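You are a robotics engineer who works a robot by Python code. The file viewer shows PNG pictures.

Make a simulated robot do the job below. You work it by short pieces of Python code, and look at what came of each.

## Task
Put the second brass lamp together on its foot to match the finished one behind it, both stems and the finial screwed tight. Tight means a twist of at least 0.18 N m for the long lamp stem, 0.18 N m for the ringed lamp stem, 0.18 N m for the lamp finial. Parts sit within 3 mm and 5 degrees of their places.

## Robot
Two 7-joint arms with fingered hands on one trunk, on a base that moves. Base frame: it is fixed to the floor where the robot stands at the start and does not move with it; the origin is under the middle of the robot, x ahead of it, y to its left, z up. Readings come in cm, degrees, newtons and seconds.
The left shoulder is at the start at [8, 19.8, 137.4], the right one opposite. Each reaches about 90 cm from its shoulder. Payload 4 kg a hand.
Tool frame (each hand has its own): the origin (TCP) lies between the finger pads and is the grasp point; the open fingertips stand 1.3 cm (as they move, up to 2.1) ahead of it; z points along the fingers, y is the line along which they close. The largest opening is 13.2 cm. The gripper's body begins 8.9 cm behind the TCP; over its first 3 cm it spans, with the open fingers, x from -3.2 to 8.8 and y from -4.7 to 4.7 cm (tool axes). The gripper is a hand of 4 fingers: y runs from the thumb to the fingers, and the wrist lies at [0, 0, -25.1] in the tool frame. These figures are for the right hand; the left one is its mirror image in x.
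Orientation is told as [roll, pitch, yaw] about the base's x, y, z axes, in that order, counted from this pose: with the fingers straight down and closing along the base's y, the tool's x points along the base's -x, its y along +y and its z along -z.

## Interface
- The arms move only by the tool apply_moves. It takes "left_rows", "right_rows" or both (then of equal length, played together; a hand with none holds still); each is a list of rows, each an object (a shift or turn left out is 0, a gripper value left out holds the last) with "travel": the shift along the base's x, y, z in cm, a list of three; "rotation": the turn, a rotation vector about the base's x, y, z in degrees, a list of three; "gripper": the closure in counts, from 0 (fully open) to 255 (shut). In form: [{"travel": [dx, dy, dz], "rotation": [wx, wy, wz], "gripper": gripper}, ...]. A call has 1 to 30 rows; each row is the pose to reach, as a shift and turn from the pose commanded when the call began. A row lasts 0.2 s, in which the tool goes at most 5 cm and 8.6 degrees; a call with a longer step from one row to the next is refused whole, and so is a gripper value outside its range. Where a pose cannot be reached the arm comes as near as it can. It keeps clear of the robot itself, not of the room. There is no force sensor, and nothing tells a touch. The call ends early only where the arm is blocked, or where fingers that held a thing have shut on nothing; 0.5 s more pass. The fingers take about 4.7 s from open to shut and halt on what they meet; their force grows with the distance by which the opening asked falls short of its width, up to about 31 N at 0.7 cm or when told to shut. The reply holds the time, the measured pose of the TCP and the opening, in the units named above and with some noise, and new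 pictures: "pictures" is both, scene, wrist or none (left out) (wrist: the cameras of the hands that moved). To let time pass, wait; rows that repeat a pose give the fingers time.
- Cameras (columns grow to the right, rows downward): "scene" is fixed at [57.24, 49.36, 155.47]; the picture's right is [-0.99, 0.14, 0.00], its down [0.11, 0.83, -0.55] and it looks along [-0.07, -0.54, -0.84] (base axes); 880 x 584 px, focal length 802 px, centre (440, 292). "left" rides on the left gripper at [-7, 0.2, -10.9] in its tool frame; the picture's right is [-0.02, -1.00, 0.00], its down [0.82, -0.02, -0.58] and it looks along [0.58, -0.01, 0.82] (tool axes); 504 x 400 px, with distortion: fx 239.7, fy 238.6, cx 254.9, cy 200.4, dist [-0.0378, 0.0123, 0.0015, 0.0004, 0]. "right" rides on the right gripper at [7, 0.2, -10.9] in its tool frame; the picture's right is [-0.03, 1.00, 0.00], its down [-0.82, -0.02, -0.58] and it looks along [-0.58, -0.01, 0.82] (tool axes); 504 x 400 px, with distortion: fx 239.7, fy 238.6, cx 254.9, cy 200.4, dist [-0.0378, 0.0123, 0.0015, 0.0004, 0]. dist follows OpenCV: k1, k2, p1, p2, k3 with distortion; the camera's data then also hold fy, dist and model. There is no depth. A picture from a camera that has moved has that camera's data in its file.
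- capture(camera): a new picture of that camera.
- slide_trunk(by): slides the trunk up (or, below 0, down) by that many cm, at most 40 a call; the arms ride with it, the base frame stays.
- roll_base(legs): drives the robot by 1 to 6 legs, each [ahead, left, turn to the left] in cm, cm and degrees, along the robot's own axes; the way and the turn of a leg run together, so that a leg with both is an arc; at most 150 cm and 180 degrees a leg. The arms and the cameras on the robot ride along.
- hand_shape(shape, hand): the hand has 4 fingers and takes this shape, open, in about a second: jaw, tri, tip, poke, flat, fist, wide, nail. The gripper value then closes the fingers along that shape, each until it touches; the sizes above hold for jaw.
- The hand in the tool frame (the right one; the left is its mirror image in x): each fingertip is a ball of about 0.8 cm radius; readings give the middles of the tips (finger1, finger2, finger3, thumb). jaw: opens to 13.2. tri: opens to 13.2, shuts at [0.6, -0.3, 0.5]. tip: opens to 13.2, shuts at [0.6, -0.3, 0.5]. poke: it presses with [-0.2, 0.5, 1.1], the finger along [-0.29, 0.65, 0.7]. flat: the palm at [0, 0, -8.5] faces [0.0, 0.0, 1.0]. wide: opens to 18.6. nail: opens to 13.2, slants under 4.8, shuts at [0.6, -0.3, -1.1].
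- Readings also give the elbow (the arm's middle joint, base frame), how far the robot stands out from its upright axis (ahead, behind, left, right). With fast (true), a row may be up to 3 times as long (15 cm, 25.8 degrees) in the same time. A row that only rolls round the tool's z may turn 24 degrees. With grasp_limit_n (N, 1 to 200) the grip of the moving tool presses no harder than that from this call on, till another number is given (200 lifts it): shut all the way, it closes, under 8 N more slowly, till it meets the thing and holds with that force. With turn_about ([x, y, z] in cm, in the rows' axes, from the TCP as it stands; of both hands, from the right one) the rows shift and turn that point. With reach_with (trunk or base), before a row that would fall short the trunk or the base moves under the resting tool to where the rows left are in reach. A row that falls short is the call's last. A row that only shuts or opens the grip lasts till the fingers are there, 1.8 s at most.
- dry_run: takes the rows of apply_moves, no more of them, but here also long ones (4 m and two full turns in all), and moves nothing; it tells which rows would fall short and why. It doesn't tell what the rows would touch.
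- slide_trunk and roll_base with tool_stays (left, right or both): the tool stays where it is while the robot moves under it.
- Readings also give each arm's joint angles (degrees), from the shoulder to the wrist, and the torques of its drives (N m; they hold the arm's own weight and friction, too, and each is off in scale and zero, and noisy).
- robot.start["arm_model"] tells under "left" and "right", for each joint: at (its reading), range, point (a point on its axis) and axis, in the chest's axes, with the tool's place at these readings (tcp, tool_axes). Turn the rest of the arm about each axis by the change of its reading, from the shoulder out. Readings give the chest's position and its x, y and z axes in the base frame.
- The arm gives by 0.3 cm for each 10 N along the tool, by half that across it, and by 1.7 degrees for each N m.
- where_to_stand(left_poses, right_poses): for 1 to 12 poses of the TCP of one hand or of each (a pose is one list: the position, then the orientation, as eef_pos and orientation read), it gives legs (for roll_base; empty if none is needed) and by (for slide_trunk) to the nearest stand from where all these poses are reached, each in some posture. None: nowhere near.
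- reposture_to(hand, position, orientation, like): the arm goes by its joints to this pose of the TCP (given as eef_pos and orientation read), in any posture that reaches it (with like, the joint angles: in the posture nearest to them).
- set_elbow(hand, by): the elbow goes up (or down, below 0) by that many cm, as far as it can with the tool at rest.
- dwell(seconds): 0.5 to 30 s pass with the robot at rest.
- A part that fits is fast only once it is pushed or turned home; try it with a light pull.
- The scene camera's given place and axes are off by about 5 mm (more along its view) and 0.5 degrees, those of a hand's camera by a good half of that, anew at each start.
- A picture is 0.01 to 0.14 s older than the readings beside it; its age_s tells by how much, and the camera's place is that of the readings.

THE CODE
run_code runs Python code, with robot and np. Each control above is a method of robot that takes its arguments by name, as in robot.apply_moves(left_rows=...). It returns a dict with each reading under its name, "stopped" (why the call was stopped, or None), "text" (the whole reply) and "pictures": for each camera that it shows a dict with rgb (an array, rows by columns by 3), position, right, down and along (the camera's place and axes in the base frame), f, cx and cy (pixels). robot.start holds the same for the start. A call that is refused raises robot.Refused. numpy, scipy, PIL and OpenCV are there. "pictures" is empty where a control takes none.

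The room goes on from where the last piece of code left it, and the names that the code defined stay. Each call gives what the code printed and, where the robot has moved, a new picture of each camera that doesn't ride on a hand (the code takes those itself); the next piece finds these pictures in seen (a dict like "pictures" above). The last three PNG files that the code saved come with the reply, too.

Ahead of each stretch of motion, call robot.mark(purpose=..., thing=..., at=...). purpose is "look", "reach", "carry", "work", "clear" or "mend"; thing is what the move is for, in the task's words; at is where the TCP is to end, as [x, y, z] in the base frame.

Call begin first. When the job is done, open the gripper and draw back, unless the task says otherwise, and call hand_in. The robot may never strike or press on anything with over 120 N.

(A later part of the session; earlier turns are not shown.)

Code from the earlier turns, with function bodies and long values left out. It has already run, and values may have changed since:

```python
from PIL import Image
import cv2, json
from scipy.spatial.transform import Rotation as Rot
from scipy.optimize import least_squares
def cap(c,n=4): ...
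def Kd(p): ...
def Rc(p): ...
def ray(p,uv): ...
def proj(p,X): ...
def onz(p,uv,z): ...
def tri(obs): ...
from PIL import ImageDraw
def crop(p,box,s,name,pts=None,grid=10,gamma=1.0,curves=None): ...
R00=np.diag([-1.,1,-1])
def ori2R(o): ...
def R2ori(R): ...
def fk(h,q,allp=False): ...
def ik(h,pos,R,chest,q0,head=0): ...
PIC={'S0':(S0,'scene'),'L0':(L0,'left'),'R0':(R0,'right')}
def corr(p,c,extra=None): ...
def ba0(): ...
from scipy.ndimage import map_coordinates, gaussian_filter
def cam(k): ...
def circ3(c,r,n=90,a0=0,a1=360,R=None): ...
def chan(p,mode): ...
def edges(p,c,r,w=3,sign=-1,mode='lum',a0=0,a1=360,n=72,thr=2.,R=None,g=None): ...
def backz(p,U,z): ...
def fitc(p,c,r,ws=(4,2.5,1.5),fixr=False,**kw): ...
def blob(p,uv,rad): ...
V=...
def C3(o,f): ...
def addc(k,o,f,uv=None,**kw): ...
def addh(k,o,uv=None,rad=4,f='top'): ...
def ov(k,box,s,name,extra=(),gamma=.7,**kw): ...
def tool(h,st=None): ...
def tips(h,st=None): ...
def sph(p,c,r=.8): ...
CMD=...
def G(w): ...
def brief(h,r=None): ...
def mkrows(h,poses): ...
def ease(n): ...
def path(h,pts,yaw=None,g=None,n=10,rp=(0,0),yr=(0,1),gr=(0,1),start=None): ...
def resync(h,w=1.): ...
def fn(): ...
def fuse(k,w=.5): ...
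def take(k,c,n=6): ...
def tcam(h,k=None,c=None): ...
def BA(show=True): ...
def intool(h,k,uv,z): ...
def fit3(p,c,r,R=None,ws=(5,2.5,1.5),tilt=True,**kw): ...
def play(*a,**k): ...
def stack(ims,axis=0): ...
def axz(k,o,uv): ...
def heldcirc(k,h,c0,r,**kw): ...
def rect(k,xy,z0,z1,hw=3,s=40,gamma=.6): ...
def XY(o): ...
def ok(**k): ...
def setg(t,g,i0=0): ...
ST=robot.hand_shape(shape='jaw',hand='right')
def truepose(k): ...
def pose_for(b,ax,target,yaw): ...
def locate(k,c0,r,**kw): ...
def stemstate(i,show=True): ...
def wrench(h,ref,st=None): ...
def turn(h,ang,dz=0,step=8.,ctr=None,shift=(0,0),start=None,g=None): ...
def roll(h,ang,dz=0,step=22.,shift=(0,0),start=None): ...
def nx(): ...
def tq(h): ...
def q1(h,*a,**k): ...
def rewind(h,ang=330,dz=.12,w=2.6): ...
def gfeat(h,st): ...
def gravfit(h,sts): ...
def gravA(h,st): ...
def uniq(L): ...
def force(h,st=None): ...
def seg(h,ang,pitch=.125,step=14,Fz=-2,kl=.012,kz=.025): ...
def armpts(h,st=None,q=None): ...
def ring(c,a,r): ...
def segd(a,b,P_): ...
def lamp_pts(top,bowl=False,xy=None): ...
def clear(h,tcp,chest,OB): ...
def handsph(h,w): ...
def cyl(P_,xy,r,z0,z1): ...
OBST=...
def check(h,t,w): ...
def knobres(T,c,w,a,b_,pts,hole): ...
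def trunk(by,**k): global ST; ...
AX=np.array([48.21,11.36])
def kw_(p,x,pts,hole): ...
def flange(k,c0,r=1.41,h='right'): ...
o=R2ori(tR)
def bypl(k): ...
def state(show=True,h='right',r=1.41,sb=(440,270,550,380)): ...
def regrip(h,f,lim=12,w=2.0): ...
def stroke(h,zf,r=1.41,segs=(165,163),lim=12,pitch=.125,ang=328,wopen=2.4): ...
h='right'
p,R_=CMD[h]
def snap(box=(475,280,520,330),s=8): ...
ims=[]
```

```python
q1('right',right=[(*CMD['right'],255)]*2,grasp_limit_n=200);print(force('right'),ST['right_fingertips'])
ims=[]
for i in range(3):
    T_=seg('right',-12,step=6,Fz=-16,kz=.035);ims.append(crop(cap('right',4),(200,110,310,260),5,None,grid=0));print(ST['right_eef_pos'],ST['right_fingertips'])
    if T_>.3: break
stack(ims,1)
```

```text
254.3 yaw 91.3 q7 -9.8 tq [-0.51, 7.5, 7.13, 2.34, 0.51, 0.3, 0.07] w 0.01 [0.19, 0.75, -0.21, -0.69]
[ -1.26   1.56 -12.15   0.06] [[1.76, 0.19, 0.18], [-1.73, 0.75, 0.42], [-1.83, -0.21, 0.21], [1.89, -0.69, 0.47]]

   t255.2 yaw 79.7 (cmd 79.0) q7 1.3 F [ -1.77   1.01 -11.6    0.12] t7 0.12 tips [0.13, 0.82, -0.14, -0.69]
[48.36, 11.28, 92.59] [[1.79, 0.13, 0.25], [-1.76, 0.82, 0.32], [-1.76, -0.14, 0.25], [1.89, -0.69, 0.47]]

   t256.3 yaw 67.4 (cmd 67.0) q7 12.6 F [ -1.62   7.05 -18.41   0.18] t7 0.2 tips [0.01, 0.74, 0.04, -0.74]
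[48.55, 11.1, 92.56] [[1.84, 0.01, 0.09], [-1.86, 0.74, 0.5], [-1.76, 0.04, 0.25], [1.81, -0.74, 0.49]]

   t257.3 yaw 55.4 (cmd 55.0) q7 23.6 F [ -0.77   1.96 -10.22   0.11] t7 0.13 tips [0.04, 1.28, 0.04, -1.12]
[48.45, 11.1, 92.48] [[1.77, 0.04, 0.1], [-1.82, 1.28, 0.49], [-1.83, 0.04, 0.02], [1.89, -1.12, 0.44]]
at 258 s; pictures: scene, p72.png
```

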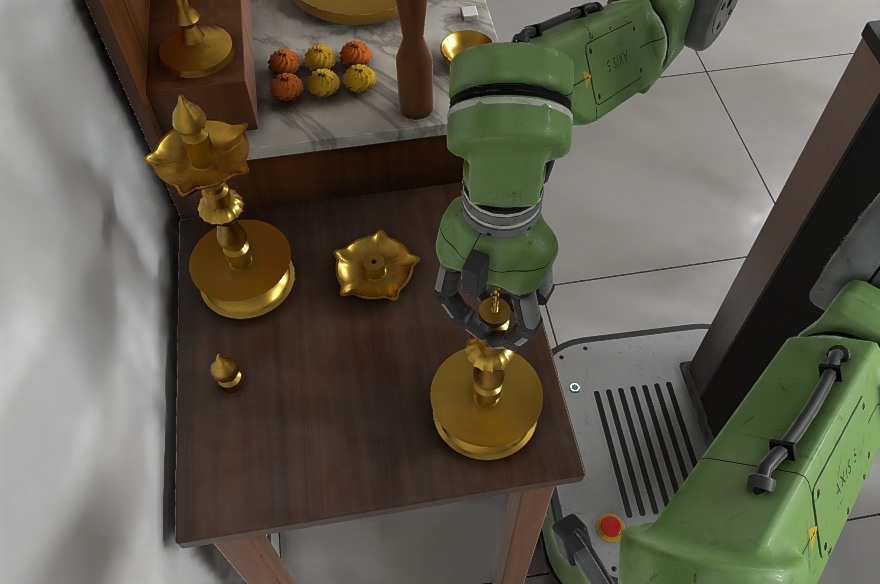

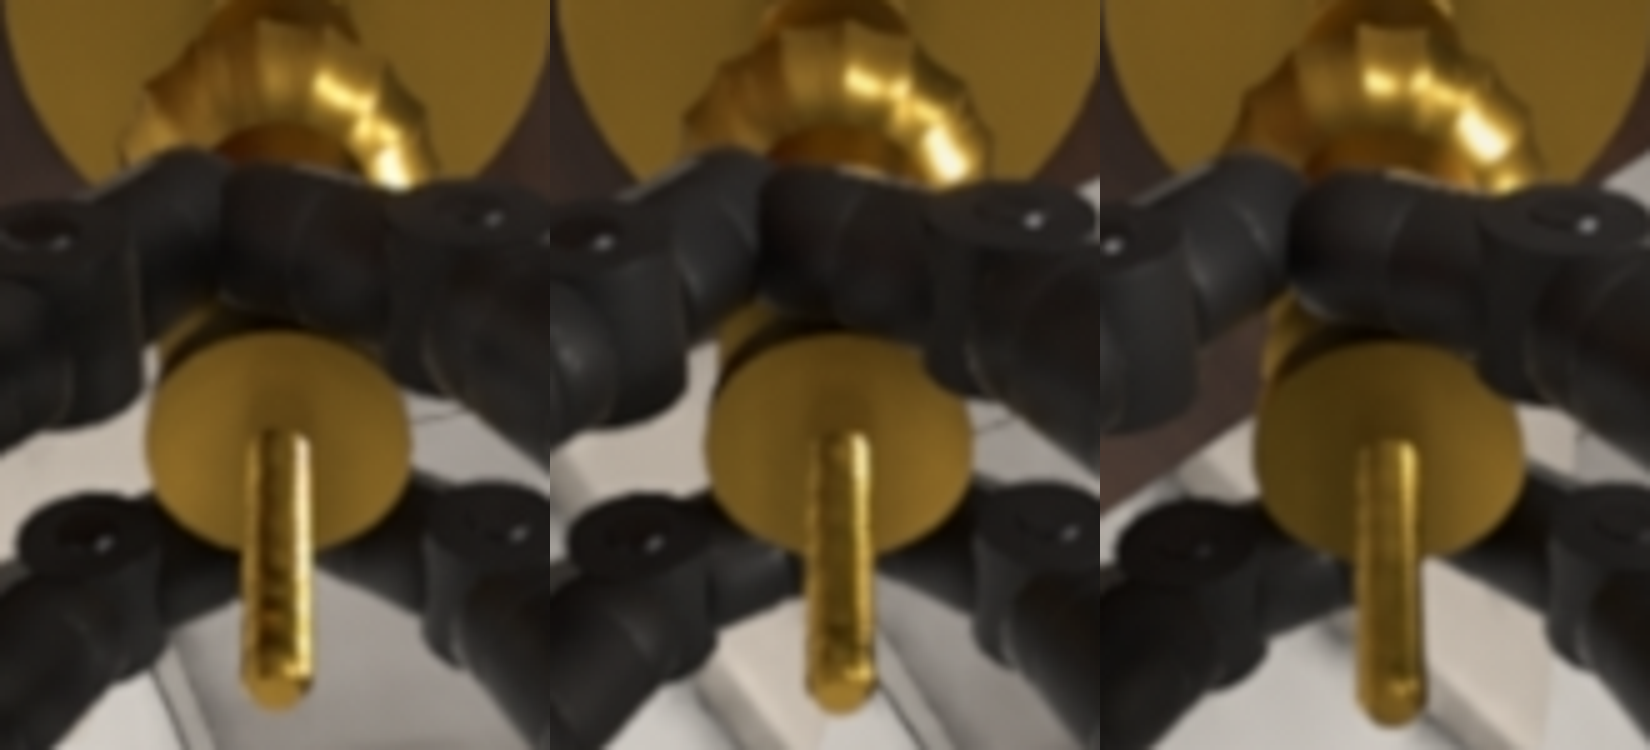

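```python
p,R_=CMD['right'];print(p)
p1=np.array([48.33,11.33,92.3])
q1('right',right=[((p+p1)/2,R_,None),(p1,R_,None),(p1,R_,G(4.2))])
def flange(k,c0,r=1.41,h='right'):
    tp,tR=truepose(k);c,n,m=fit3(tcam(h,k),c0,r,R=tR.T@R00,ws=(6,3,1.5),mode='lum',thr=3,sign=0,tilt=False);print(k,'flange',c,m);return c
state.f=np.array([0,0,-1.1]);state(False)
d=R_@[state.f[0]-1.8,state.f[1],0];tg=p1+[d[0],d[1],-1.7-state.f[2]]
q1('right',right=path('right',[tg],n=5));state.f=np.array([1.8,0,-1.7]);state(False)
d=R_@[state.f[0]-1.81,state.f[1],0];tg=tg+[d[0],d[1],0]
q1('right',right=[(tg,R_,None),(tg,R_,255)],grasp_limit_n=200);print(force('right'),ST['right_fingertips']);state()
```

```text
[48.41 11.17 91.8 ]

   261.6 yaw 55.2 q7 23.7 tq [0.37, 14.68, 13.44, 4.6, 0.01, 0.07, -0.07] w 4.28 [3.02, 2.99, -2.95, -3.06]
tcp by plate [48.34 11.3  92.36] 141 by reading [48.31 11.39 92.36] [ 0.27 -0.22 55.2 ] cmd [48.33 11.33 92.3 ] [ 0.    0.   54.99]
R155 flange [-0.06  0.13 -0.94] 126
   world [48.26 11.46 93.3 ] foot now [48.25 11.37]

   263.1 yaw 55.2 q7 27.2 tq [0.65, 14.78, 13.53, 5.06, 0.12, -0.03, -0.02] w 4.09 [2.93, 2.86, -2.87, -2.85]
tcp by plate [49.25 12.91 91.59] 147 by reading [49.18 13.05 91.6 ] [ 0.31 -0.18 55.17] cmd [49.29 12.93 91.54] [ 0.    0.   54.99]
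R156 flange [ 1.82 -0.05 -1.78] 118
   world [48.22 11.44 93.37] foot now [48.25 11.37]

   265.5 yaw 55.2 q7 26.9 tq [0.59, 15.79, 13.5, 4.69, -0.08, -0.05, -0.01] w 1.27 [1.61, 0.33, -0.62, -1.67]
[ 0.35 -0.34  0.74 -0.  ] [[1.73, 1.61, 0.44], [-1.87, 0.33, 0.5], [-1.74, -0.62, 0.48], [1.94, -1.67, 0.52]]
tcp by plate [49.29 12.82 91.62] 142 by reading [49.3  12.87 91.53] [ 0.32 -0.18 55.17] cmd [49.33 12.89 91.54] [ 0.    0.   54.99]
R157 flange [ 1.77  0.04 -1.74] 99
   world [48.26 11.4  93.31] foot now [48.25 11.37]
at 265 s; pictures: scene, p73.png
```

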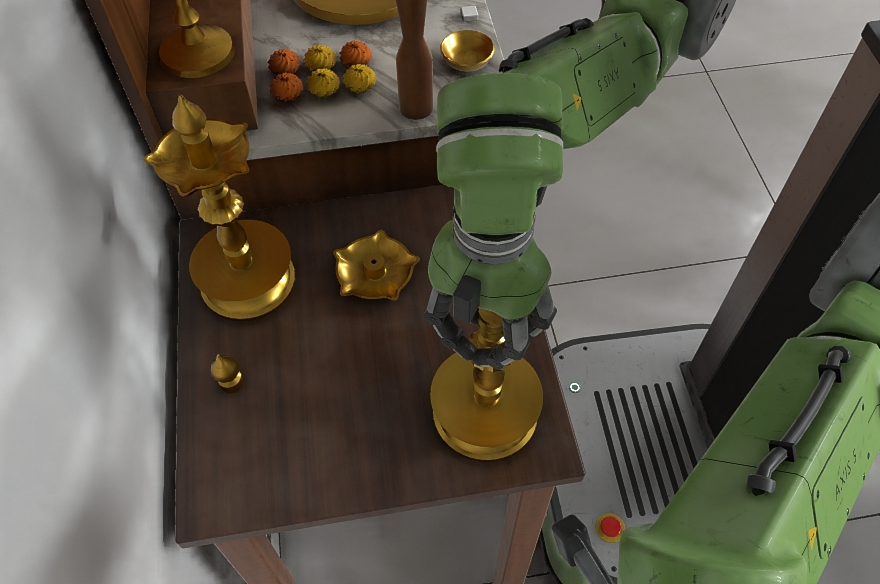

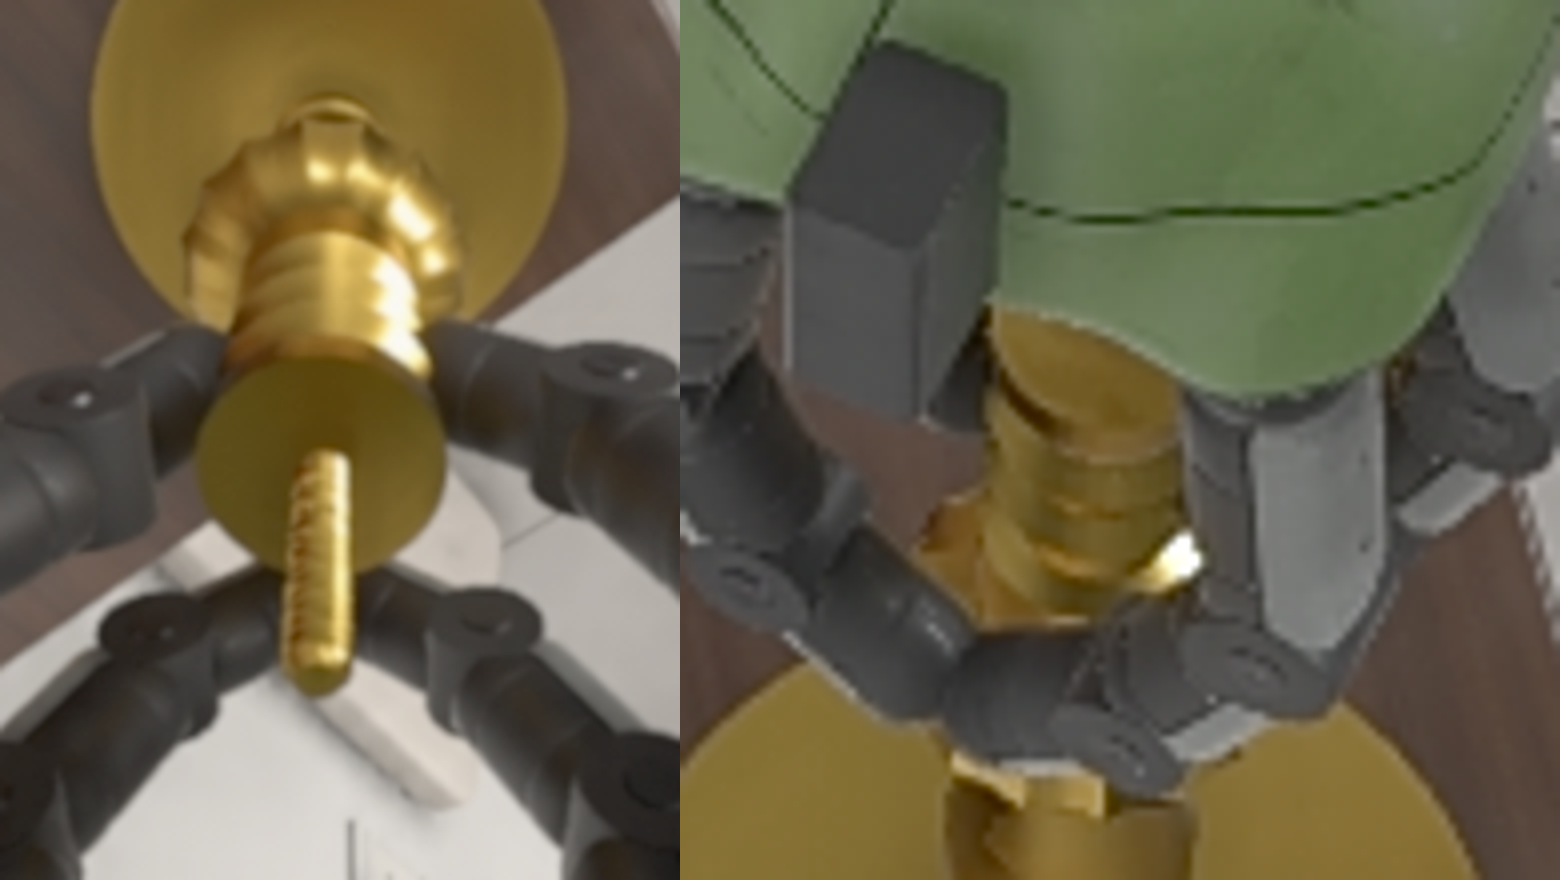

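```python
def pinchturn(h,ang,px,Fz=-3):
    F=force(h);p,R_=CMD[h];c=(p+R_@[px,0,0])[:2]
    r=play(**{h:turn(h,ang,np.clip(-.02*(F[2]-Fz),-.1,.1),step=5,ctr=c,shift=np.clip(-.012*F[:2],-.06,.06))},quiet=True);F=force(h);e=CMD[h][1]@[px,0,0]/100
    T_=F[3]+np.cross(e,F[:3])[2]
    print(f"   t{ST['time_s']} yaw {ST[h+'_orientation'][2]} (cmd {R2ori(CMD[h][1])[2]:.1f}) F {F} twist on part {T_:.2f} tips {ST[h+'_fingertips']}");assert r['stopped'] is None
    return T_
for i in range(5):
    if pinchturn('right',-8,1.82)>.33: break
state()
```

```text
t266.6 yaw 47.6 (cmd 47.0) F [ 1.    2.73 -2.32  0.11] twist on part 0.09 tips [[1.85, 1.46, 0.41], [-1.74, 0.35, 0.51], [-1.74, -0.62, 0.48], [1.78, -1.72, 0.48]]

   t267.7 yaw 39.6 (cmd 39.0) F [ 1.13  1.01 -2.2   0.22] twist on part 0.22 tips [[1.85, 1.46, 0.41], [-1.74, 0.35, 0.51], [-1.74, -0.62, 0.48], [1.79, -1.62, 0.4]]

   t268.8 yaw 31.6 (cmd 31.0) F [ 2.15 -0.14 -0.32  0.19] twist on part 0.21 tips [[1.82, 1.44, 0.26], [-1.74, 0.35, 0.51], [-1.75, -0.59, 0.45], [1.75, -1.49, 0.36]]

   t269.9 yaw 23.6 (cmd 23.0) F [3.96 1.19 0.04 0.24] twist on part 0.24 tips [[1.82, 1.44, 0.26], [-1.74, 0.35, 0.51], [-1.75, -0.59, 0.45], [1.75, -1.49, 0.36]]

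   t271.0 yaw 15.8 (cmd 15.0) F [ 4.05 -0.87  0.93  0.28] twist on part 0.31 tips [[1.82, 1.44, 0.26], [-1.74, 0.35, 0.51], [-1.75, -0.59, 0.45], [1.75, -1.49, 0.36]]
tcp by plate [49.63 11.71 91.49] 138 by reading [49.65 11.88 91.5 ] [ 0.73  0.16 15.8 ] cmd [49.94 11.81 91.32] [ 0.    0.   14.99]
R158 flange [ 1.41 -0.   -1.25] 35
   world [48.29 11.4  92.74] foot now [48.24 11.38]
at 271 s; pictures: scene, p74.png
```

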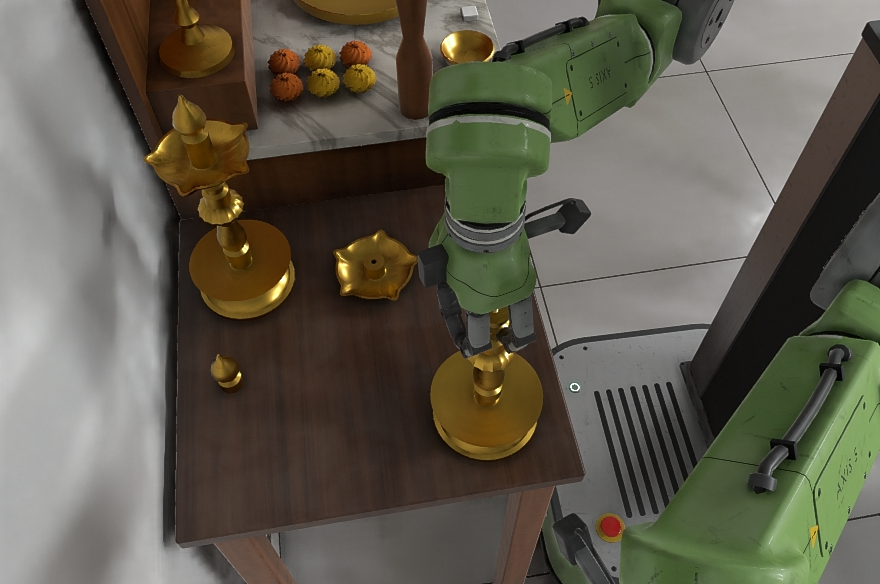

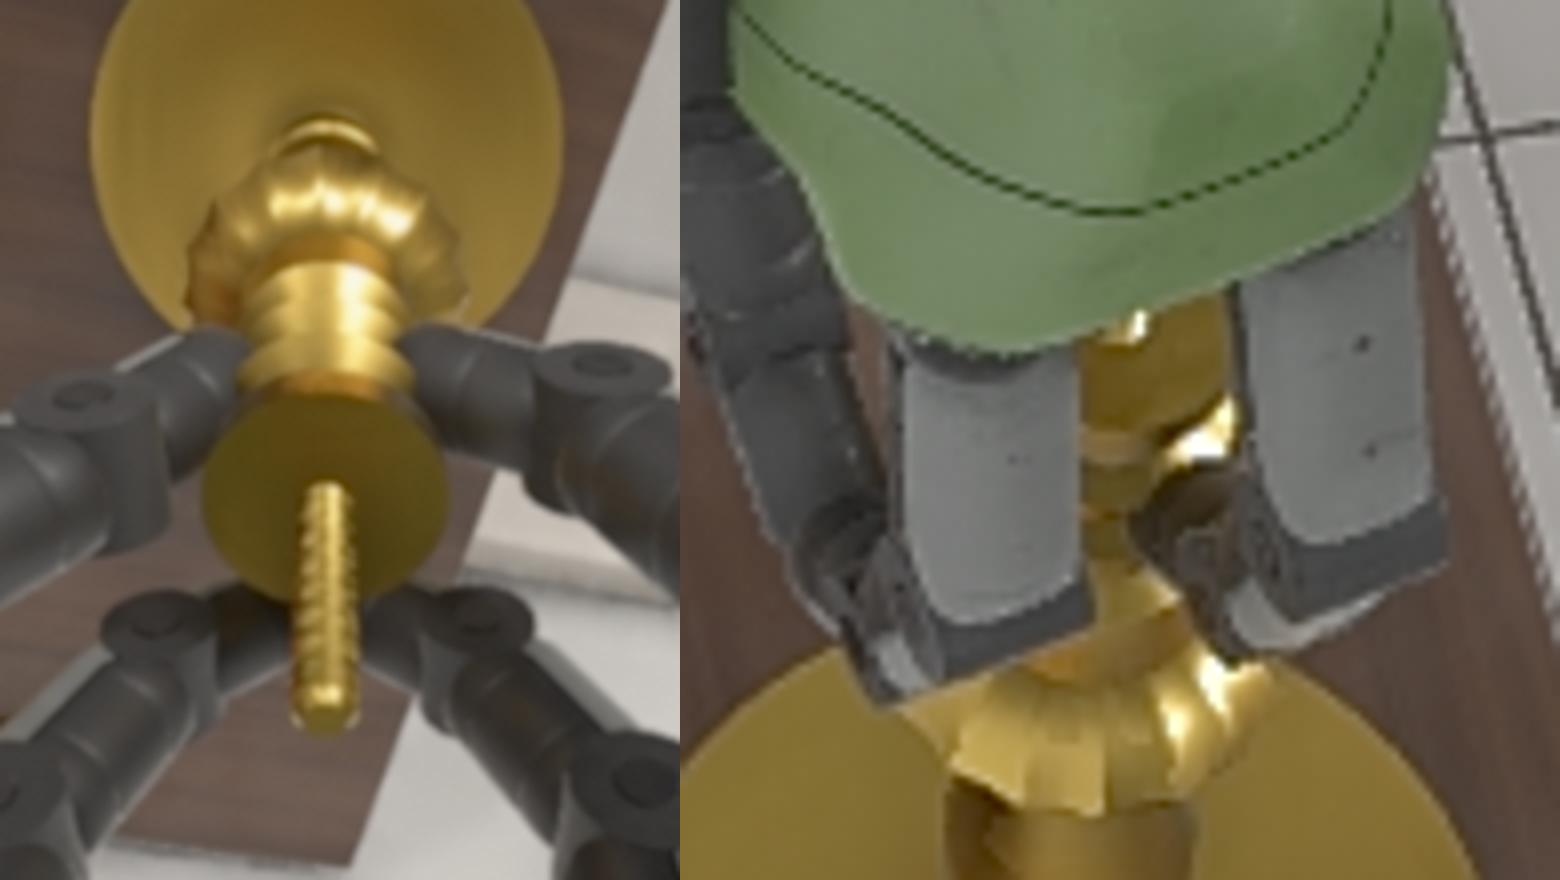

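```python
pinchturn('right',-10,1.6);state(False)
```

```text
t272.1 yaw 5.7 (cmd 5.0) F [ 5.89 -6.04  1.92  0.14] twist on part 0.25 tips [[1.79, 1.21, 0.27], [-1.74, 0.35, 0.51], [-1.75, -0.59, 0.45], [1.81, -1.4, 0.35]]
tcp by plate [49.4  11.5  91.44] 137 by reading [49.39 11.55 91.43] [0.57 0.4  5.69] cmd [49.94 11.55 91.24] [0.   0.   4.99]
R159 flange [ 1.76  0.04 -1.72] 39
   world [47.65 11.38 93.17] foot now [48.24 11.38]
at 272 s; pictures: scene
```

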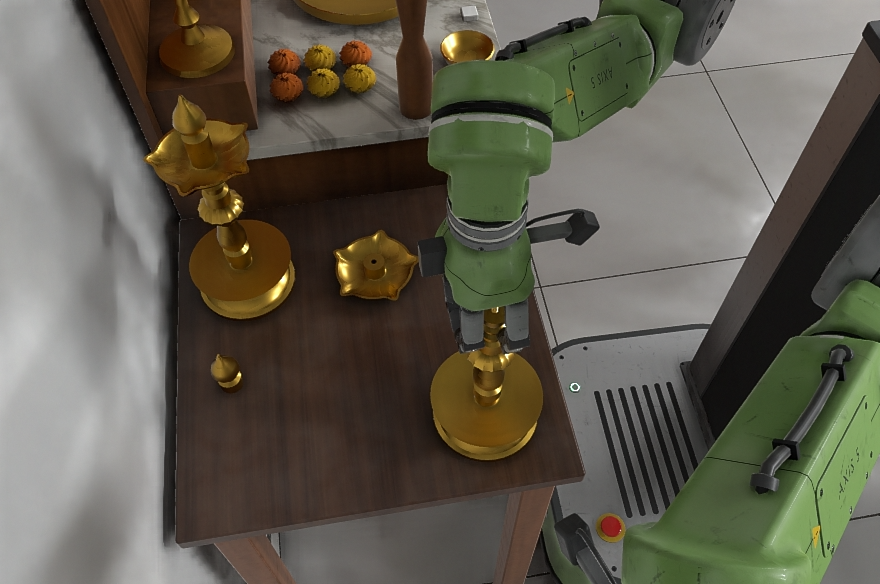

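```python
robot.mark(purpose='clear',thing='ringed lamp stem',at=[49.6,11.4,99])
p,R_=CMD['right'];p1=np.array([49.6,11.55,91.3])
q1('right',right=[(p1,R_,G(4.4))]*2)
if ST['right_gripper_width']<4: q1('right',right=[(p1,R_,G(4.4))])
print(force('right'))
def top(k,xy,z,hw=6.5,s=55,gamma=.7,circ=()):
    p=cam(k);a=np.arange(-hw,hw,1/s);A,B=np.meshgrid(a,-a);X=np.c_[xy[0]+A.ravel(),xy[1]+B.ravel(),np.full(A.size,z)]
    U=proj(p,X).astype(np.float32).reshape(*A.shape,2);im=cv2.remap(p['rgb'],U[...,0],U[...,1],cv2.INTER_CUBIC);im=Image.fromarray((255*(im/255.)**gamma).astype(np.uint8));D=ImageDraw.Draw(im)
    for r in circ: D.ellipse([(hw-r)*s,(hw-r)*s,(hw+r)*s,(hw+r)*s],outline='magenta')
    D.line([0,hw*s,2*hw*s,hw*s],fill='cyan');return im
for obs in [[('S0',(419.3,258.5)),('R50',(331,57)),('R22',(132,26.5))],[('S0',(395.5,300)),('R22',(108.5,114.5))],[('S0',(380.8,229.2)),('R50',(357.5,126.5))],[('S0',(332.7,250.8)),('R50',(431,112.5))],[('S0',(340,295)),('R50',(473.5,19.5))]]:
    X,e=tri([(cam(k),uv) for k,uv in obs]);d=X[:2]-XY('bowl');print(X,e,np.hypot(*d),np.degrees(np.arctan2(d[1],d[0])))
for obs in [[('S0',(143.3,158.5))],[('S0',(182.5,195.7)),('R1',(296,319.7))],[('S0',(248.5,172)),('R1',(283.5,294.3))],[('S0',(247,123)),('R1',(231,295))]]:
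    X=tri([(cam(k),uv) for k,uv in obs])[0] if len(obs)>1 else onz(cam('S0'),obs[0][1],95.1);d=X[:2]-XY('ref');print('ref',X,np.hypot(*d),np.degrees(np.arctan2(d[1],d[0])))
stack([top(k,XY('bowl'),73.5,s=42,circ=(4.7,)) for k in('S0','R50','R22')],1)
```

```text
273.1 yaw 4.9 q7 72.8 tq [0.3, 16.38, 12.9, 4.6, -0.05, -0.05, 0.01] w 3.85 [2.74, 2.01, -2.18, -3.09]

   273.6 yaw 4.9 q7 72.8 tq [0.3, 15.03, 12.8, 4.52, 0.08, 0.0, -0.05] w 4.49 [3.12, 2.83, -2.95, -3.09]
[ 0.17  0.27  0.17 -0.05]
[53.02 -9.79 73.21] [0.04, 0.02, 0.06] 5.720985394360939 -176.15385318008762
[56.59 -4.01 73.32] [0.02, 0.02] 5.798821113602952 111.58003375653853
[ 57.38 -14.96  73.38] [0.02, 0.02] 5.722407504131432 -103.57747226737577
[ 63.7  -12.53  73.27] [0.07, 0.07] 5.878091150915075 -32.143440516743
[63.11 -5.6  73.32] [0.08, 0.08] 5.8038773844750935 40.95875153188548
ref [80.03 -9.94 95.1 ] 5.592034504872561 2.2517659853371224
ref [76.03 -4.71 94.94] 5.674051044357803 73.76305020415597
ref [69.69 -6.84 94.99] 5.799702838030117 145.03453067638497
ref [ 69.81 -13.59  94.99] 5.765445650277233 -143.5169226246047
at 274 s; pictures: scene, p75.png
```

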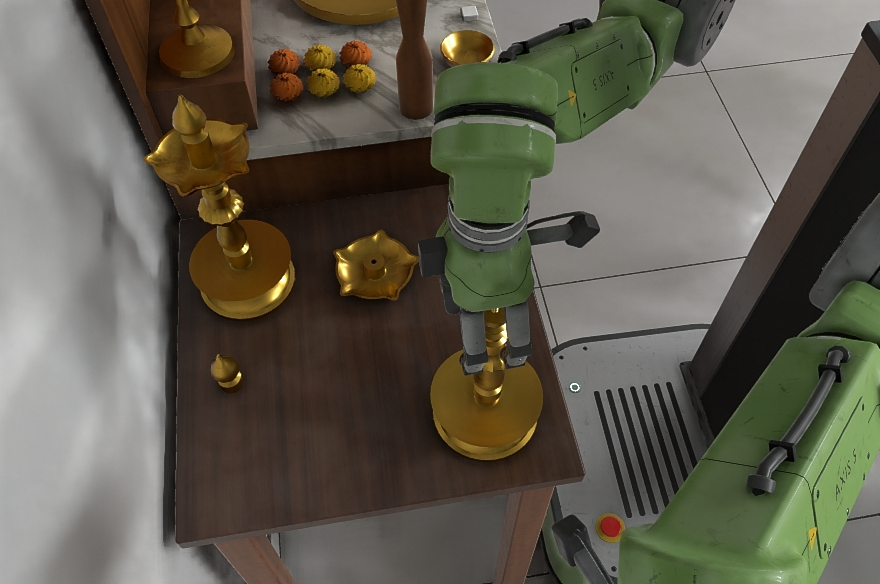

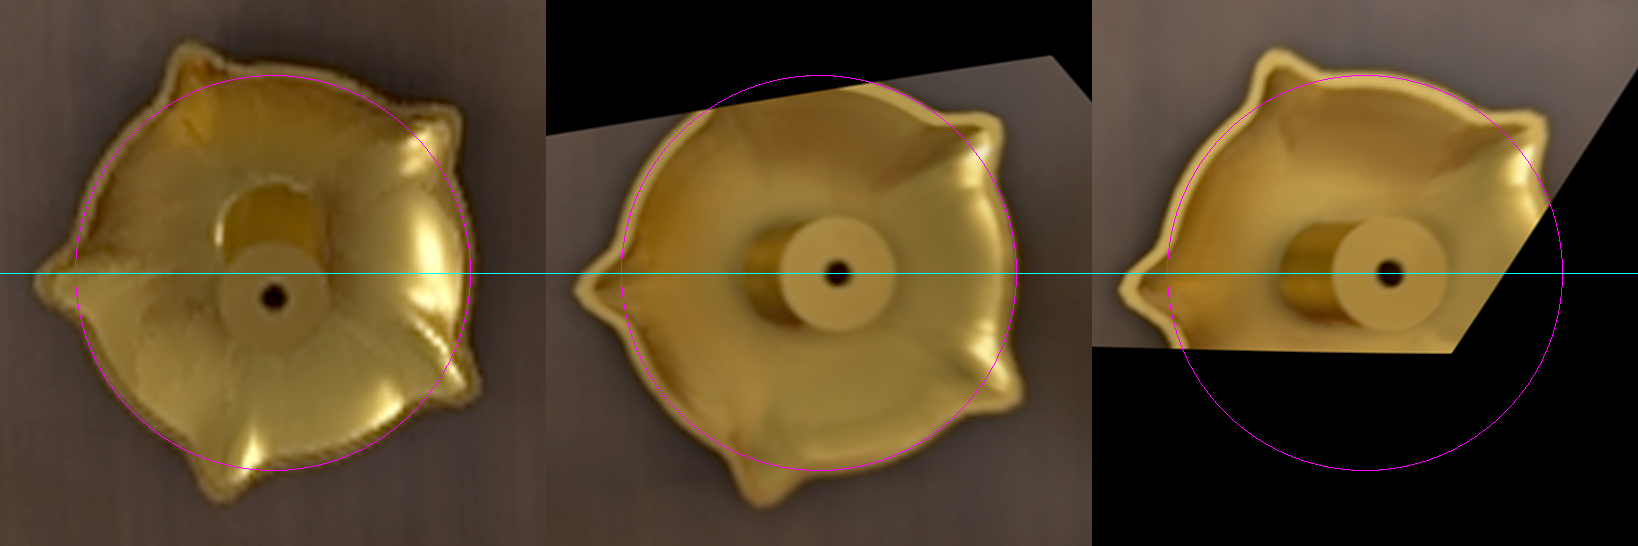

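```python
OBST['lamp']+=[(AX,1.45,87,93.6),(AX,.3,87,97)]
p=CMD['right'][0];B=XY('bowl')
t=path('right',[(p[0],p[1],98),(p[0],p[1],103),(p[0],p[1],104),(54,0,102),(*B,94),(*B,86),(*B,77.5)],yaw=58,n=26,yr=(.25,.85))
t=setg(t,G(10.2),3);check('right',t[:8],4.4);check('right',t[8:],10.2);assert ok(right=t)
robot.mark(purpose='reach',thing='lamp oil bowl',at=[*B,73.65])
play(right=t);take('R70','right');take('S70','scene')
u=blob(PIC['R70'][0],proj(cam('R70'),C3('bowl','top'))[0],8);tp,tR=truepose('R70');c=intool('right','R70',u,tp[2]-V['bowl_top_z']);print(u,c,tp,R2ori(tR))
ov('R70',(100,20,410,280),4,fn(),grid=0,extra=[circ3([*B,73.3],4.8)])
a=fitc(cam('S70'),[*AX,93.55],1.41,fixr=True,sign=0,ws=(2,1.2),thr=1.5);print(a[0],a[1],len(a[2]))
crop(PIC['S70'][0],(460,275,530,380),10,fn(),pts=a[2],gamma=.7,curves=[proj(cam('S70'),circ3([*a[0][:2],96.9],.22))])
```

```text
right {'lamp': (0.7, 0)}
right {'ref': (2.9, 17), 'lamp': (2.5, 3), 'bowl': (2.0, 17)}
t279.1 right stop=None pos [58.52, -9.55, 77.62] cmd [58.72 -9.4  77.5 ] ori [0.1, -0.3, 57.9] w 10.01 chest [12.03, -0.02, 137.2]
   tips [[1.76, 5.85, 0.46], [-1.73, 5.94, 0.49], [-1.85, -5.94, 0.46], [1.92, -5.89, 0.5]]
   q [-14.5, -5.8, 34.7, 58.9, 146.7, 106.0, 13.1] tq [0.73, 12.4, 12.7, 4.76, 0.14, -0.05, -0.01]
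[252.6  164.87] [-0.1   0.07  3.26] [58.58 -9.52 77.55] [ 0.06 -0.29 57.92]
[48.23 11.48 93.55] 1.4041136503557876 55
at 279 s; pictures: scene, p76.png, p77.png
```

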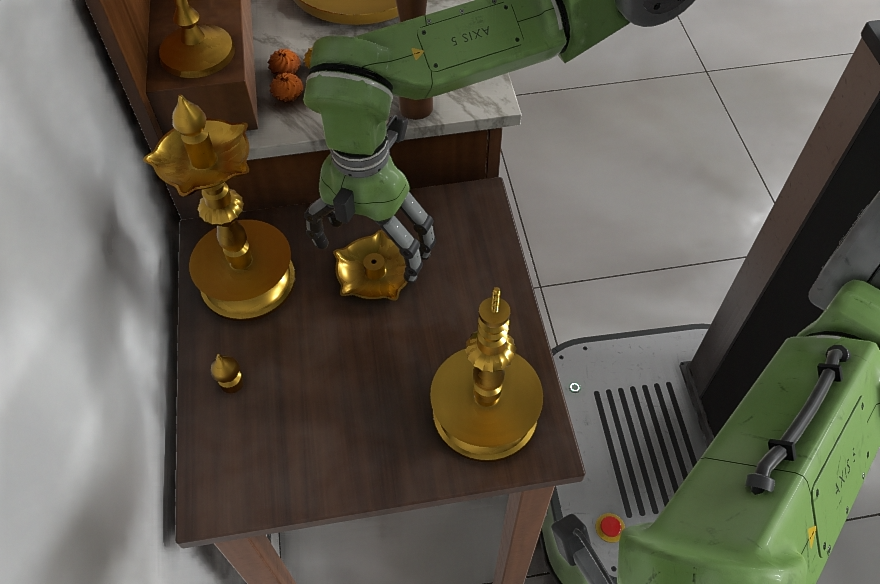

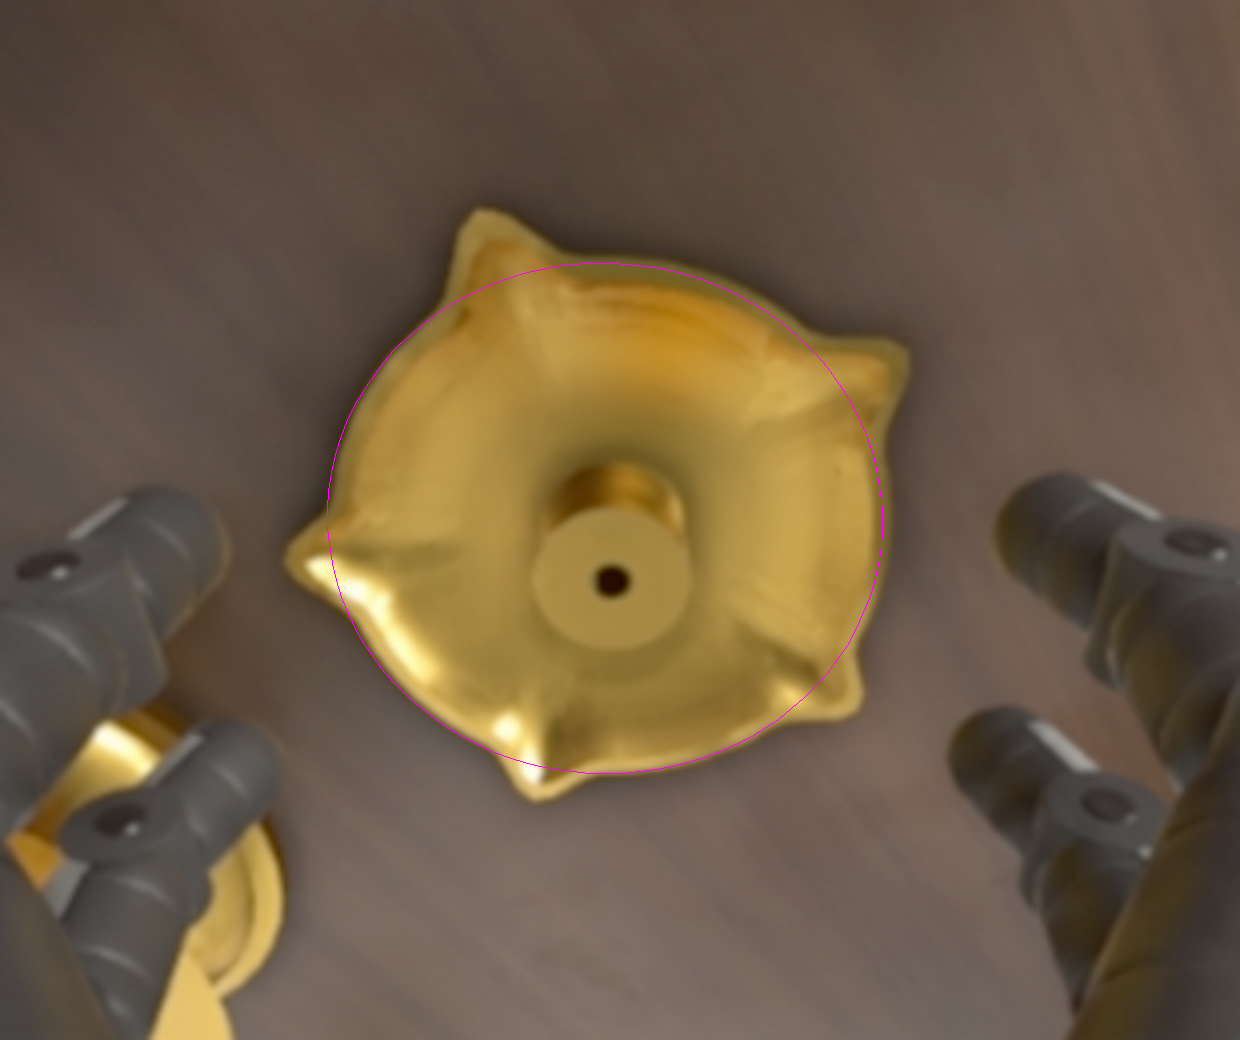

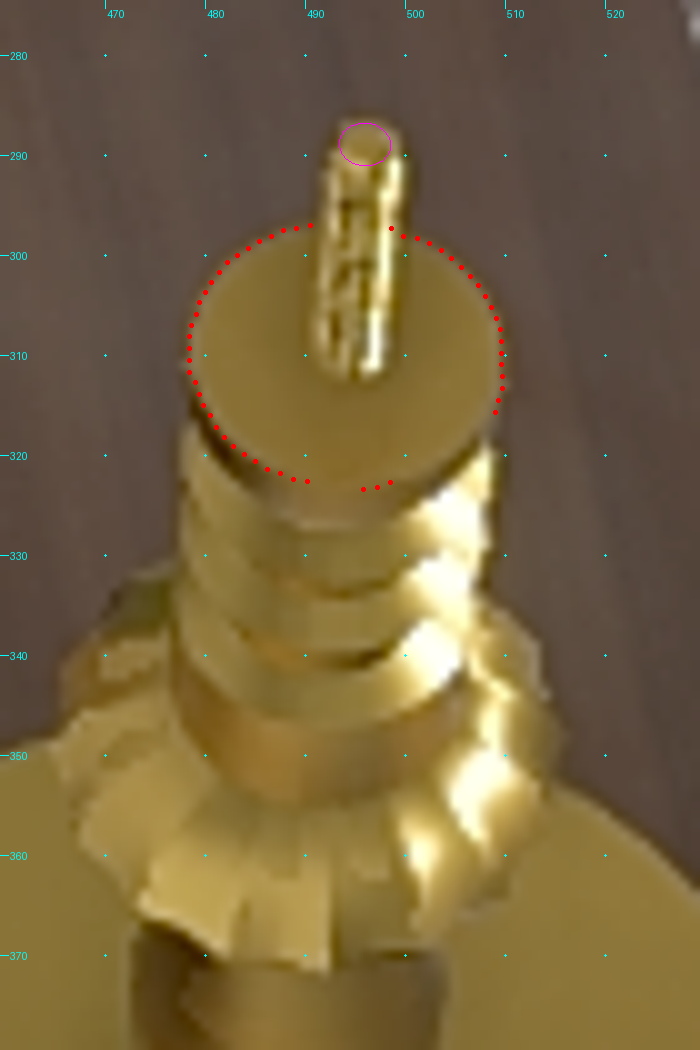

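```python
CMD['right']=[tp,ori2R([.04,-.25,57.95])];d=CMD['right'][1]@[c[0],c[1],0];tg=np.array([tp[0]+d[0],tp[1]+d[1],73.62])
play(right=path('right',[tg+[0,0,2],tg],yaw=58,n=7));take('R71','right');print(force('right'))
play(right=[(*CMD['right'],255)],grasp_limit_n=8);take('R72','right');take('S72','scene');print(force('right'))
stack([ov(k,(125,60,385,270),3,None,grid=0) for k in('R71','R72')],1)
```

```text
t280.8 right stop=None pos [58.6, -9.32, 73.73] cmd [58.57 -9.4  73.62] ori [0.1, -0.1, 57.8] w 10.01 chest [12.03, -0.02, 137.21]
   tips [[1.76, 5.85, 0.46], [-1.73, 5.94, 0.49], [-1.85, -5.94, 0.46], [1.92, -5.89, 0.5]]
   q [-14.9, -1.4, 28.3, 54.3, 150.6, 97.4, 17.3] tq [-0.17, 13.49, 11.7, 4.42, 0.09, -0.06, 0.03]
[ 0.61  0.52 -0.66  0.02]
t282.2 right stop=None pos [58.59, -9.31, 73.69] cmd [58.57 -9.4  73.62] ori [0.1, -0.1, 57.8] w 8.49 chest [12.06, -0.02, 137.2]
   tips [[1.76, 4.93, 0.5], [-1.8, 4.98, 0.52], [-1.8, -5.13, 0.49], [1.88, -5.23, 0.49]]
   q [-14.9, -1.4, 28.3, 54.3, 150.6, 97.4, 17.4] tq [0.26, 13.47, 12.95, 5.03, -0.22, 0.01, 0.0]
[-0.26 -1.01  2.75 -0.01]
at 282 s; pictures: scene, p78.png
```

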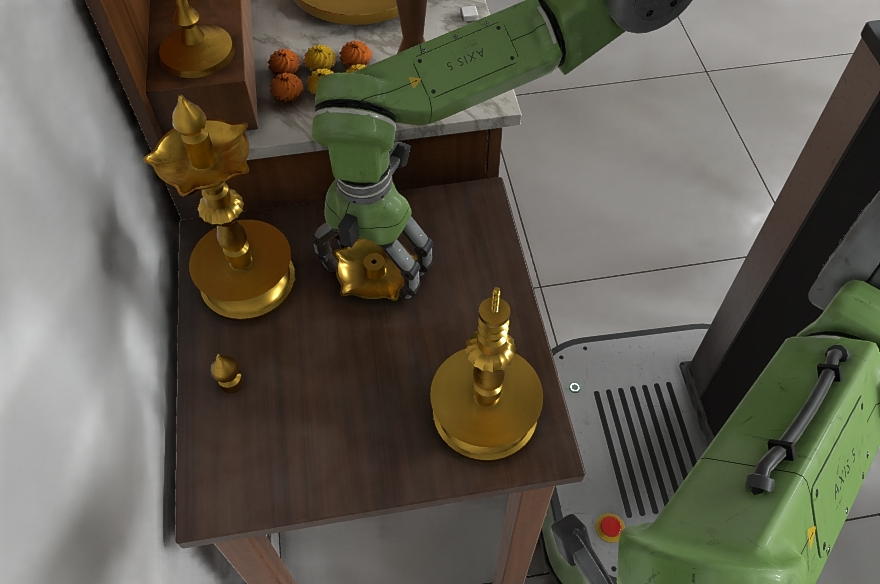

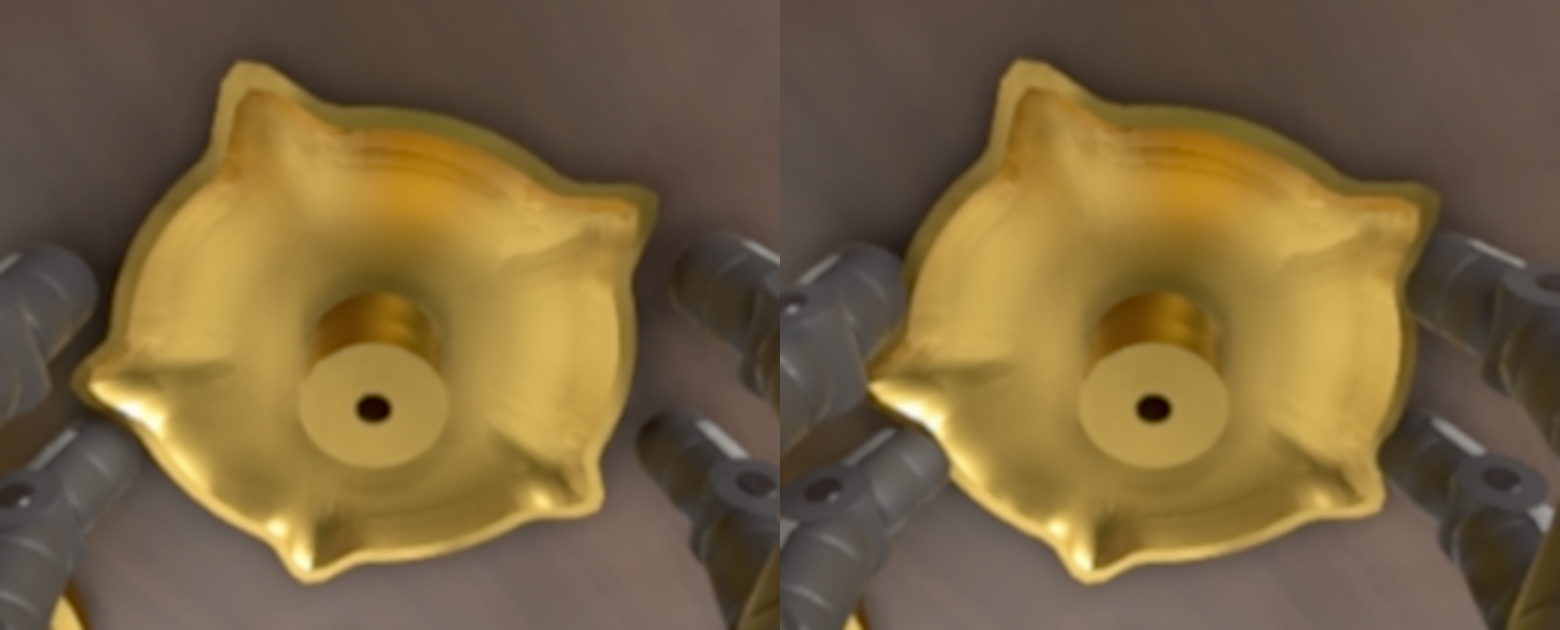

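```python
robot.mark(purpose='carry',thing='lamp oil bowl',at=[*AX,95.2])
play(right=path('right',[CMD['right'][0]+[0,0,1.5]],n=5));take('R73','right');print(force('right'))
def bowlR(w): return Rot.from_rotvec([w[0],w[1],0]).as_matrix()@Rot.from_rotvec([0,0,w[2]]).as_matrix()
def rth(th,sh):
    d=(np.degrees(th)+36)%72-36; return sh[0]+sh[1]*np.exp(-np.abs(d/sh[2])**sh[3])
def bowlfit(p,x0,sh,hole=None,free=False,ws=(5,3,1.5),mode='yel',thr=4,sign=-1,up=-1):
    g=chan(p,mode);x=np.array(x0,float);sh=np.array(sh,float);K,d_=Kd(p);th=np.radians(np.arange(0,360,1.5))
    def pts(x,sh,th): return x[:3]+np.c_[np.cos(th)*rth(th,sh),np.sin(th)*rth(th,sh),0*th]@bowlR(x[3:]).T
    for w in ws:
        U=proj(p,pts(x,sh,th));T_=proj(p,pts(x,sh,th+.005))-U;T_/=np.linalg.norm(T_,axis=1)[:,None];N_=np.c_[T_[:,1],-T_[:,0]];N_*=np.sign(((U-proj(p,x[:3]))*N_).sum())
        s_=np.arange(-w-.5,w+.51,.1);E=[]
        for u,n in zip(U,N_):
            q=u+s_[:,None]*n;v=np.gradient(map_coordinates(g,[q[:,1],q[:,0]],order=3,prefilter=False),.1);v=np.abs(v) if sign==0 else sign*v;i=v.argmax()
            if 3<i<len(s_)-4 and v[i]>thr:E.append(q[i])
        E=np.array(E);xx=cv2.undistortPoints(E[:,None],K,d_)[:,0];D=np.c_[xx,np.ones(len(xx))]@Rc(p)
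        def f(y):
            x=y[:6];s2=y[6:] if free else sh;R=bowlR(x[3:]);t=((x[:3]-p['position'])@R[:,2])/(D@R[:,2]);X=(p['position']+D*t[:,None]-x[:3])@R
            a=np.arctan2(X[:,1],X[:,0]);sl=(rth(a+.005,s2)-rth(a-.005,s2))/.01/5
            r=[(np.hypot(X[:,0],X[:,1])-rth(a,s2))/np.sqrt(1+sl**2)/(t/p['f'])]
            if free:r.append([(x[2]-x0[2])*1e3])
            return np.concatenate(r)
        s=least_squares(f,np.r_[x,sh] if free else x,loss='cauchy',f_scale=.4);x=s.x[:6]
        if free: sh=s.x[6:]
    R=bowlR(x[3:]);print('rim',x[:3],'axis',np.round(R[:,2]*100,1),'spout',round(np.degrees(x[5]),1),'n',(np.abs(s.fun)<.5).sum(),'hole pred',proj(p,x[:3]+up*.98*R[:,2])[0],'seen',blob(p,proj(p,x[:3]+up*.98*R[:,2])[0],hole or 9))
    return x,sh
xb,SH=bowlfit(tcam('right','R71'),[0,0,.35,0,0,-np.pi/2],[4.8,1,7,2],free=True,ws=(6,4,3,1.5));print(SH)
bowlfit(tcam('right','R70'),[-.1,.07,4.24,0,0,-np.pi/2],SH)
for k in('R72','R73'): xb,_=bowlfit(tcam('right',k),xb,SH)
```

```text
t283.6 right stop=None pos [58.62, -9.37, 75.21] cmd [58.57 -9.4  75.12] ori [0.1, -0.1, 57.8] w 8.45 chest [12.06, -0.03, 137.2]
   tips [[1.75, 4.91, 0.58], [-1.77, 4.9, 0.55], [-1.8, -5.13, 0.49], [1.88, -5.23, 0.49]]
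   q [-14.9, -3.1, 30.7, 56.3, 149.0, 100.8, 15.8] tq [1.02, 14.06, 14.08, 5.49, -0.09, 0.02, -0.06]
[-0.38 -0.8   4.58 -0.05]
rim [ 0.04 -0.08  0.35] axis [ -0.1  -0.5 100. ] spout -90.2 n 235 hole pred [249.08 195.89] seen [249.12 195.73]
[4.81 0.91 8.19 2.19]
rim [-0.1   0.06  4.24] axis [ -0.2  -0.4 100. ] spout -90.2 n 239 hole pred [252.44 164.85] seen [252.6  164.87]
rim [ 0.06 -0.08  0.33] axis [ -0.3  -0.4 100. ] spout -90.2 n 190 hole pred [249.1  195.72] seen [249.15 195.75]
rim [ 0.06 -0.11  0.37] axis [ -0.8  -0.4 100. ] spout -90.2 n 187 hole pred [248.59 195.29] seen [248.61 195.36]
at 284 s; pictures: scene
```

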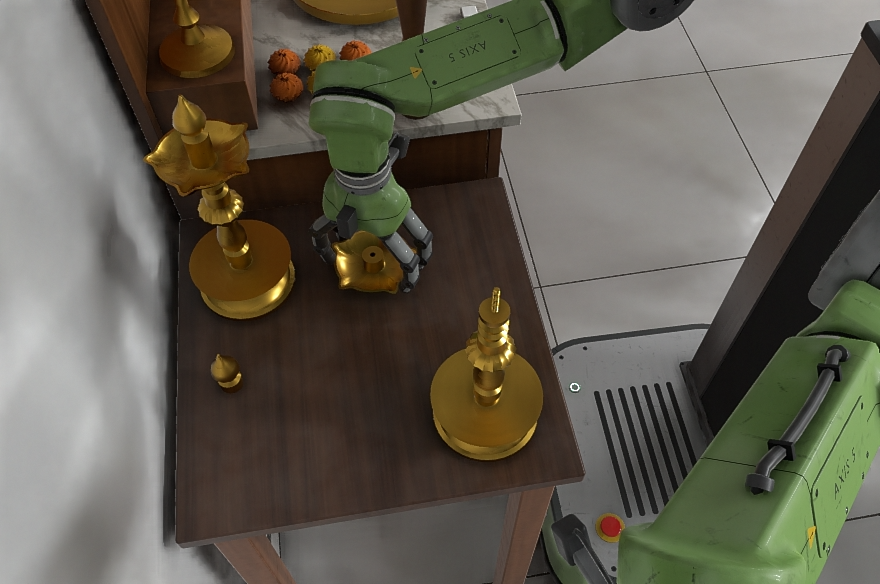

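```python
OBST.pop('bowl')
play(right=path('right',[(57,-7,77),(55,-5,79)],yaw=68,n=9),grasp_limit_n=12);take('R74','right');print(force('right'))
x2,_=bowlfit(tcam('right','R74'),xb,SH)
assert x2[2]<.45 and np.abs(x2[3:5]).max()<.06
xb=x2;Rb=bowlR(xb[3:]);bb=xb[:3]+1.4*Rb[:,2]
AX=np.array([48.22,11.39])
tp,tR=pose_for(bb,Rb[:,2]+[.001,.004,0],[*AX,97.15],91.3);o=R2ori(tR);print(tp,o)
t=path('right',[(54,-4,94),(53,-2,104),(tp[0],tp[1],103),(tp[0],tp[1],101),tp],yaw=o[2],rp=o[:2],n=24);check('right',t,8.5);assert ok(right=t)
print([(round(float(np.linalg.norm(p[:2]-AX)),1),round(float(p[2]-1.8),1)) for p,_,_ in t])
play(right=t);take('R75','right');take('S75','scene');print(force('right'))
xb,_=bowlfit(tcam('right','R75'),xb,SH,sign=0,ws=(2.5,1.5));x=bypl('R75');tp,tR=truepose('R75');Rb=bowlR(xb[3:]);bb=xb[:3]+1.4*Rb[:,2]
print('bottom by plate',x+tR@bb,'by reading',tp+tR@bb,'axis',100*tR@Rb[:,2])
xs,_=bowlfit(cam('S75'),[*AX,98.55,0,0,np.radians(1)],SH,sign=0,ws=(3,2,1.2),up=1,hole=5,thr=3)
ov('R75',(120,40,390,270),4,fn(),grid=0,extra=[circ3(C3('pl','rim'),6.01)]);ov('S75',(415,200,585,380),6,fn(),grid=0,extra=[circ3([*AX,98.55],4.81),circ3([*AX,99.53],1.3)])
```

```text
t285.3 right stop=stopped in row 4 (right hand): the held thing left the tool; the commanded pose is now the measured one pos [57.34, -7.62, 77.13] cmd [55. -5. 79.] ori [-0.6, 0.1, 61.8] w 3.07 chest [11.99, -0.01, 137.21]
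   tips [[1.8, 1.9, 0.35], [-1.81, 0.98, 0.1], [-1.84, -1.21, 0.24], [1.77, -2.36, 0.38]]
   q [-18.3, -6.8, 34.2, 59.8, 146.5, 104.9, 13.4] tq [-0.23, 11.39, 10.9, 3.75, 0.18, 0.33, -0.03]
!! stopped in row 4 (right hand): the held thing left the tool; the commanded pose is now the measured one ["right joints allow a turn about the tool's z of: [160.0, -190.0]", 'stopped in row 4 (right hand): the held thing left the tool; the commanded pose is now the measured one']
[-1.42  0.27 -0.96 -0.03]
rim [ 1.3   1.29 -4.92] axis [-24.9 -88.8  38.7] spout -101.6 n 9 hole pred [312.45 235.96] seen [315.   242.36]
Traceback (most recent call last):
  File "code73", line 5, in <module>
    assert x2[2]<.45 and np.abs(x2[3:5]).max()<.06
           ^^^^^^^^^^^^^^^^^^^^^^^^^^^^^^^^^^^^^^^
AssertionError
at 285 s; pictures: scene
```

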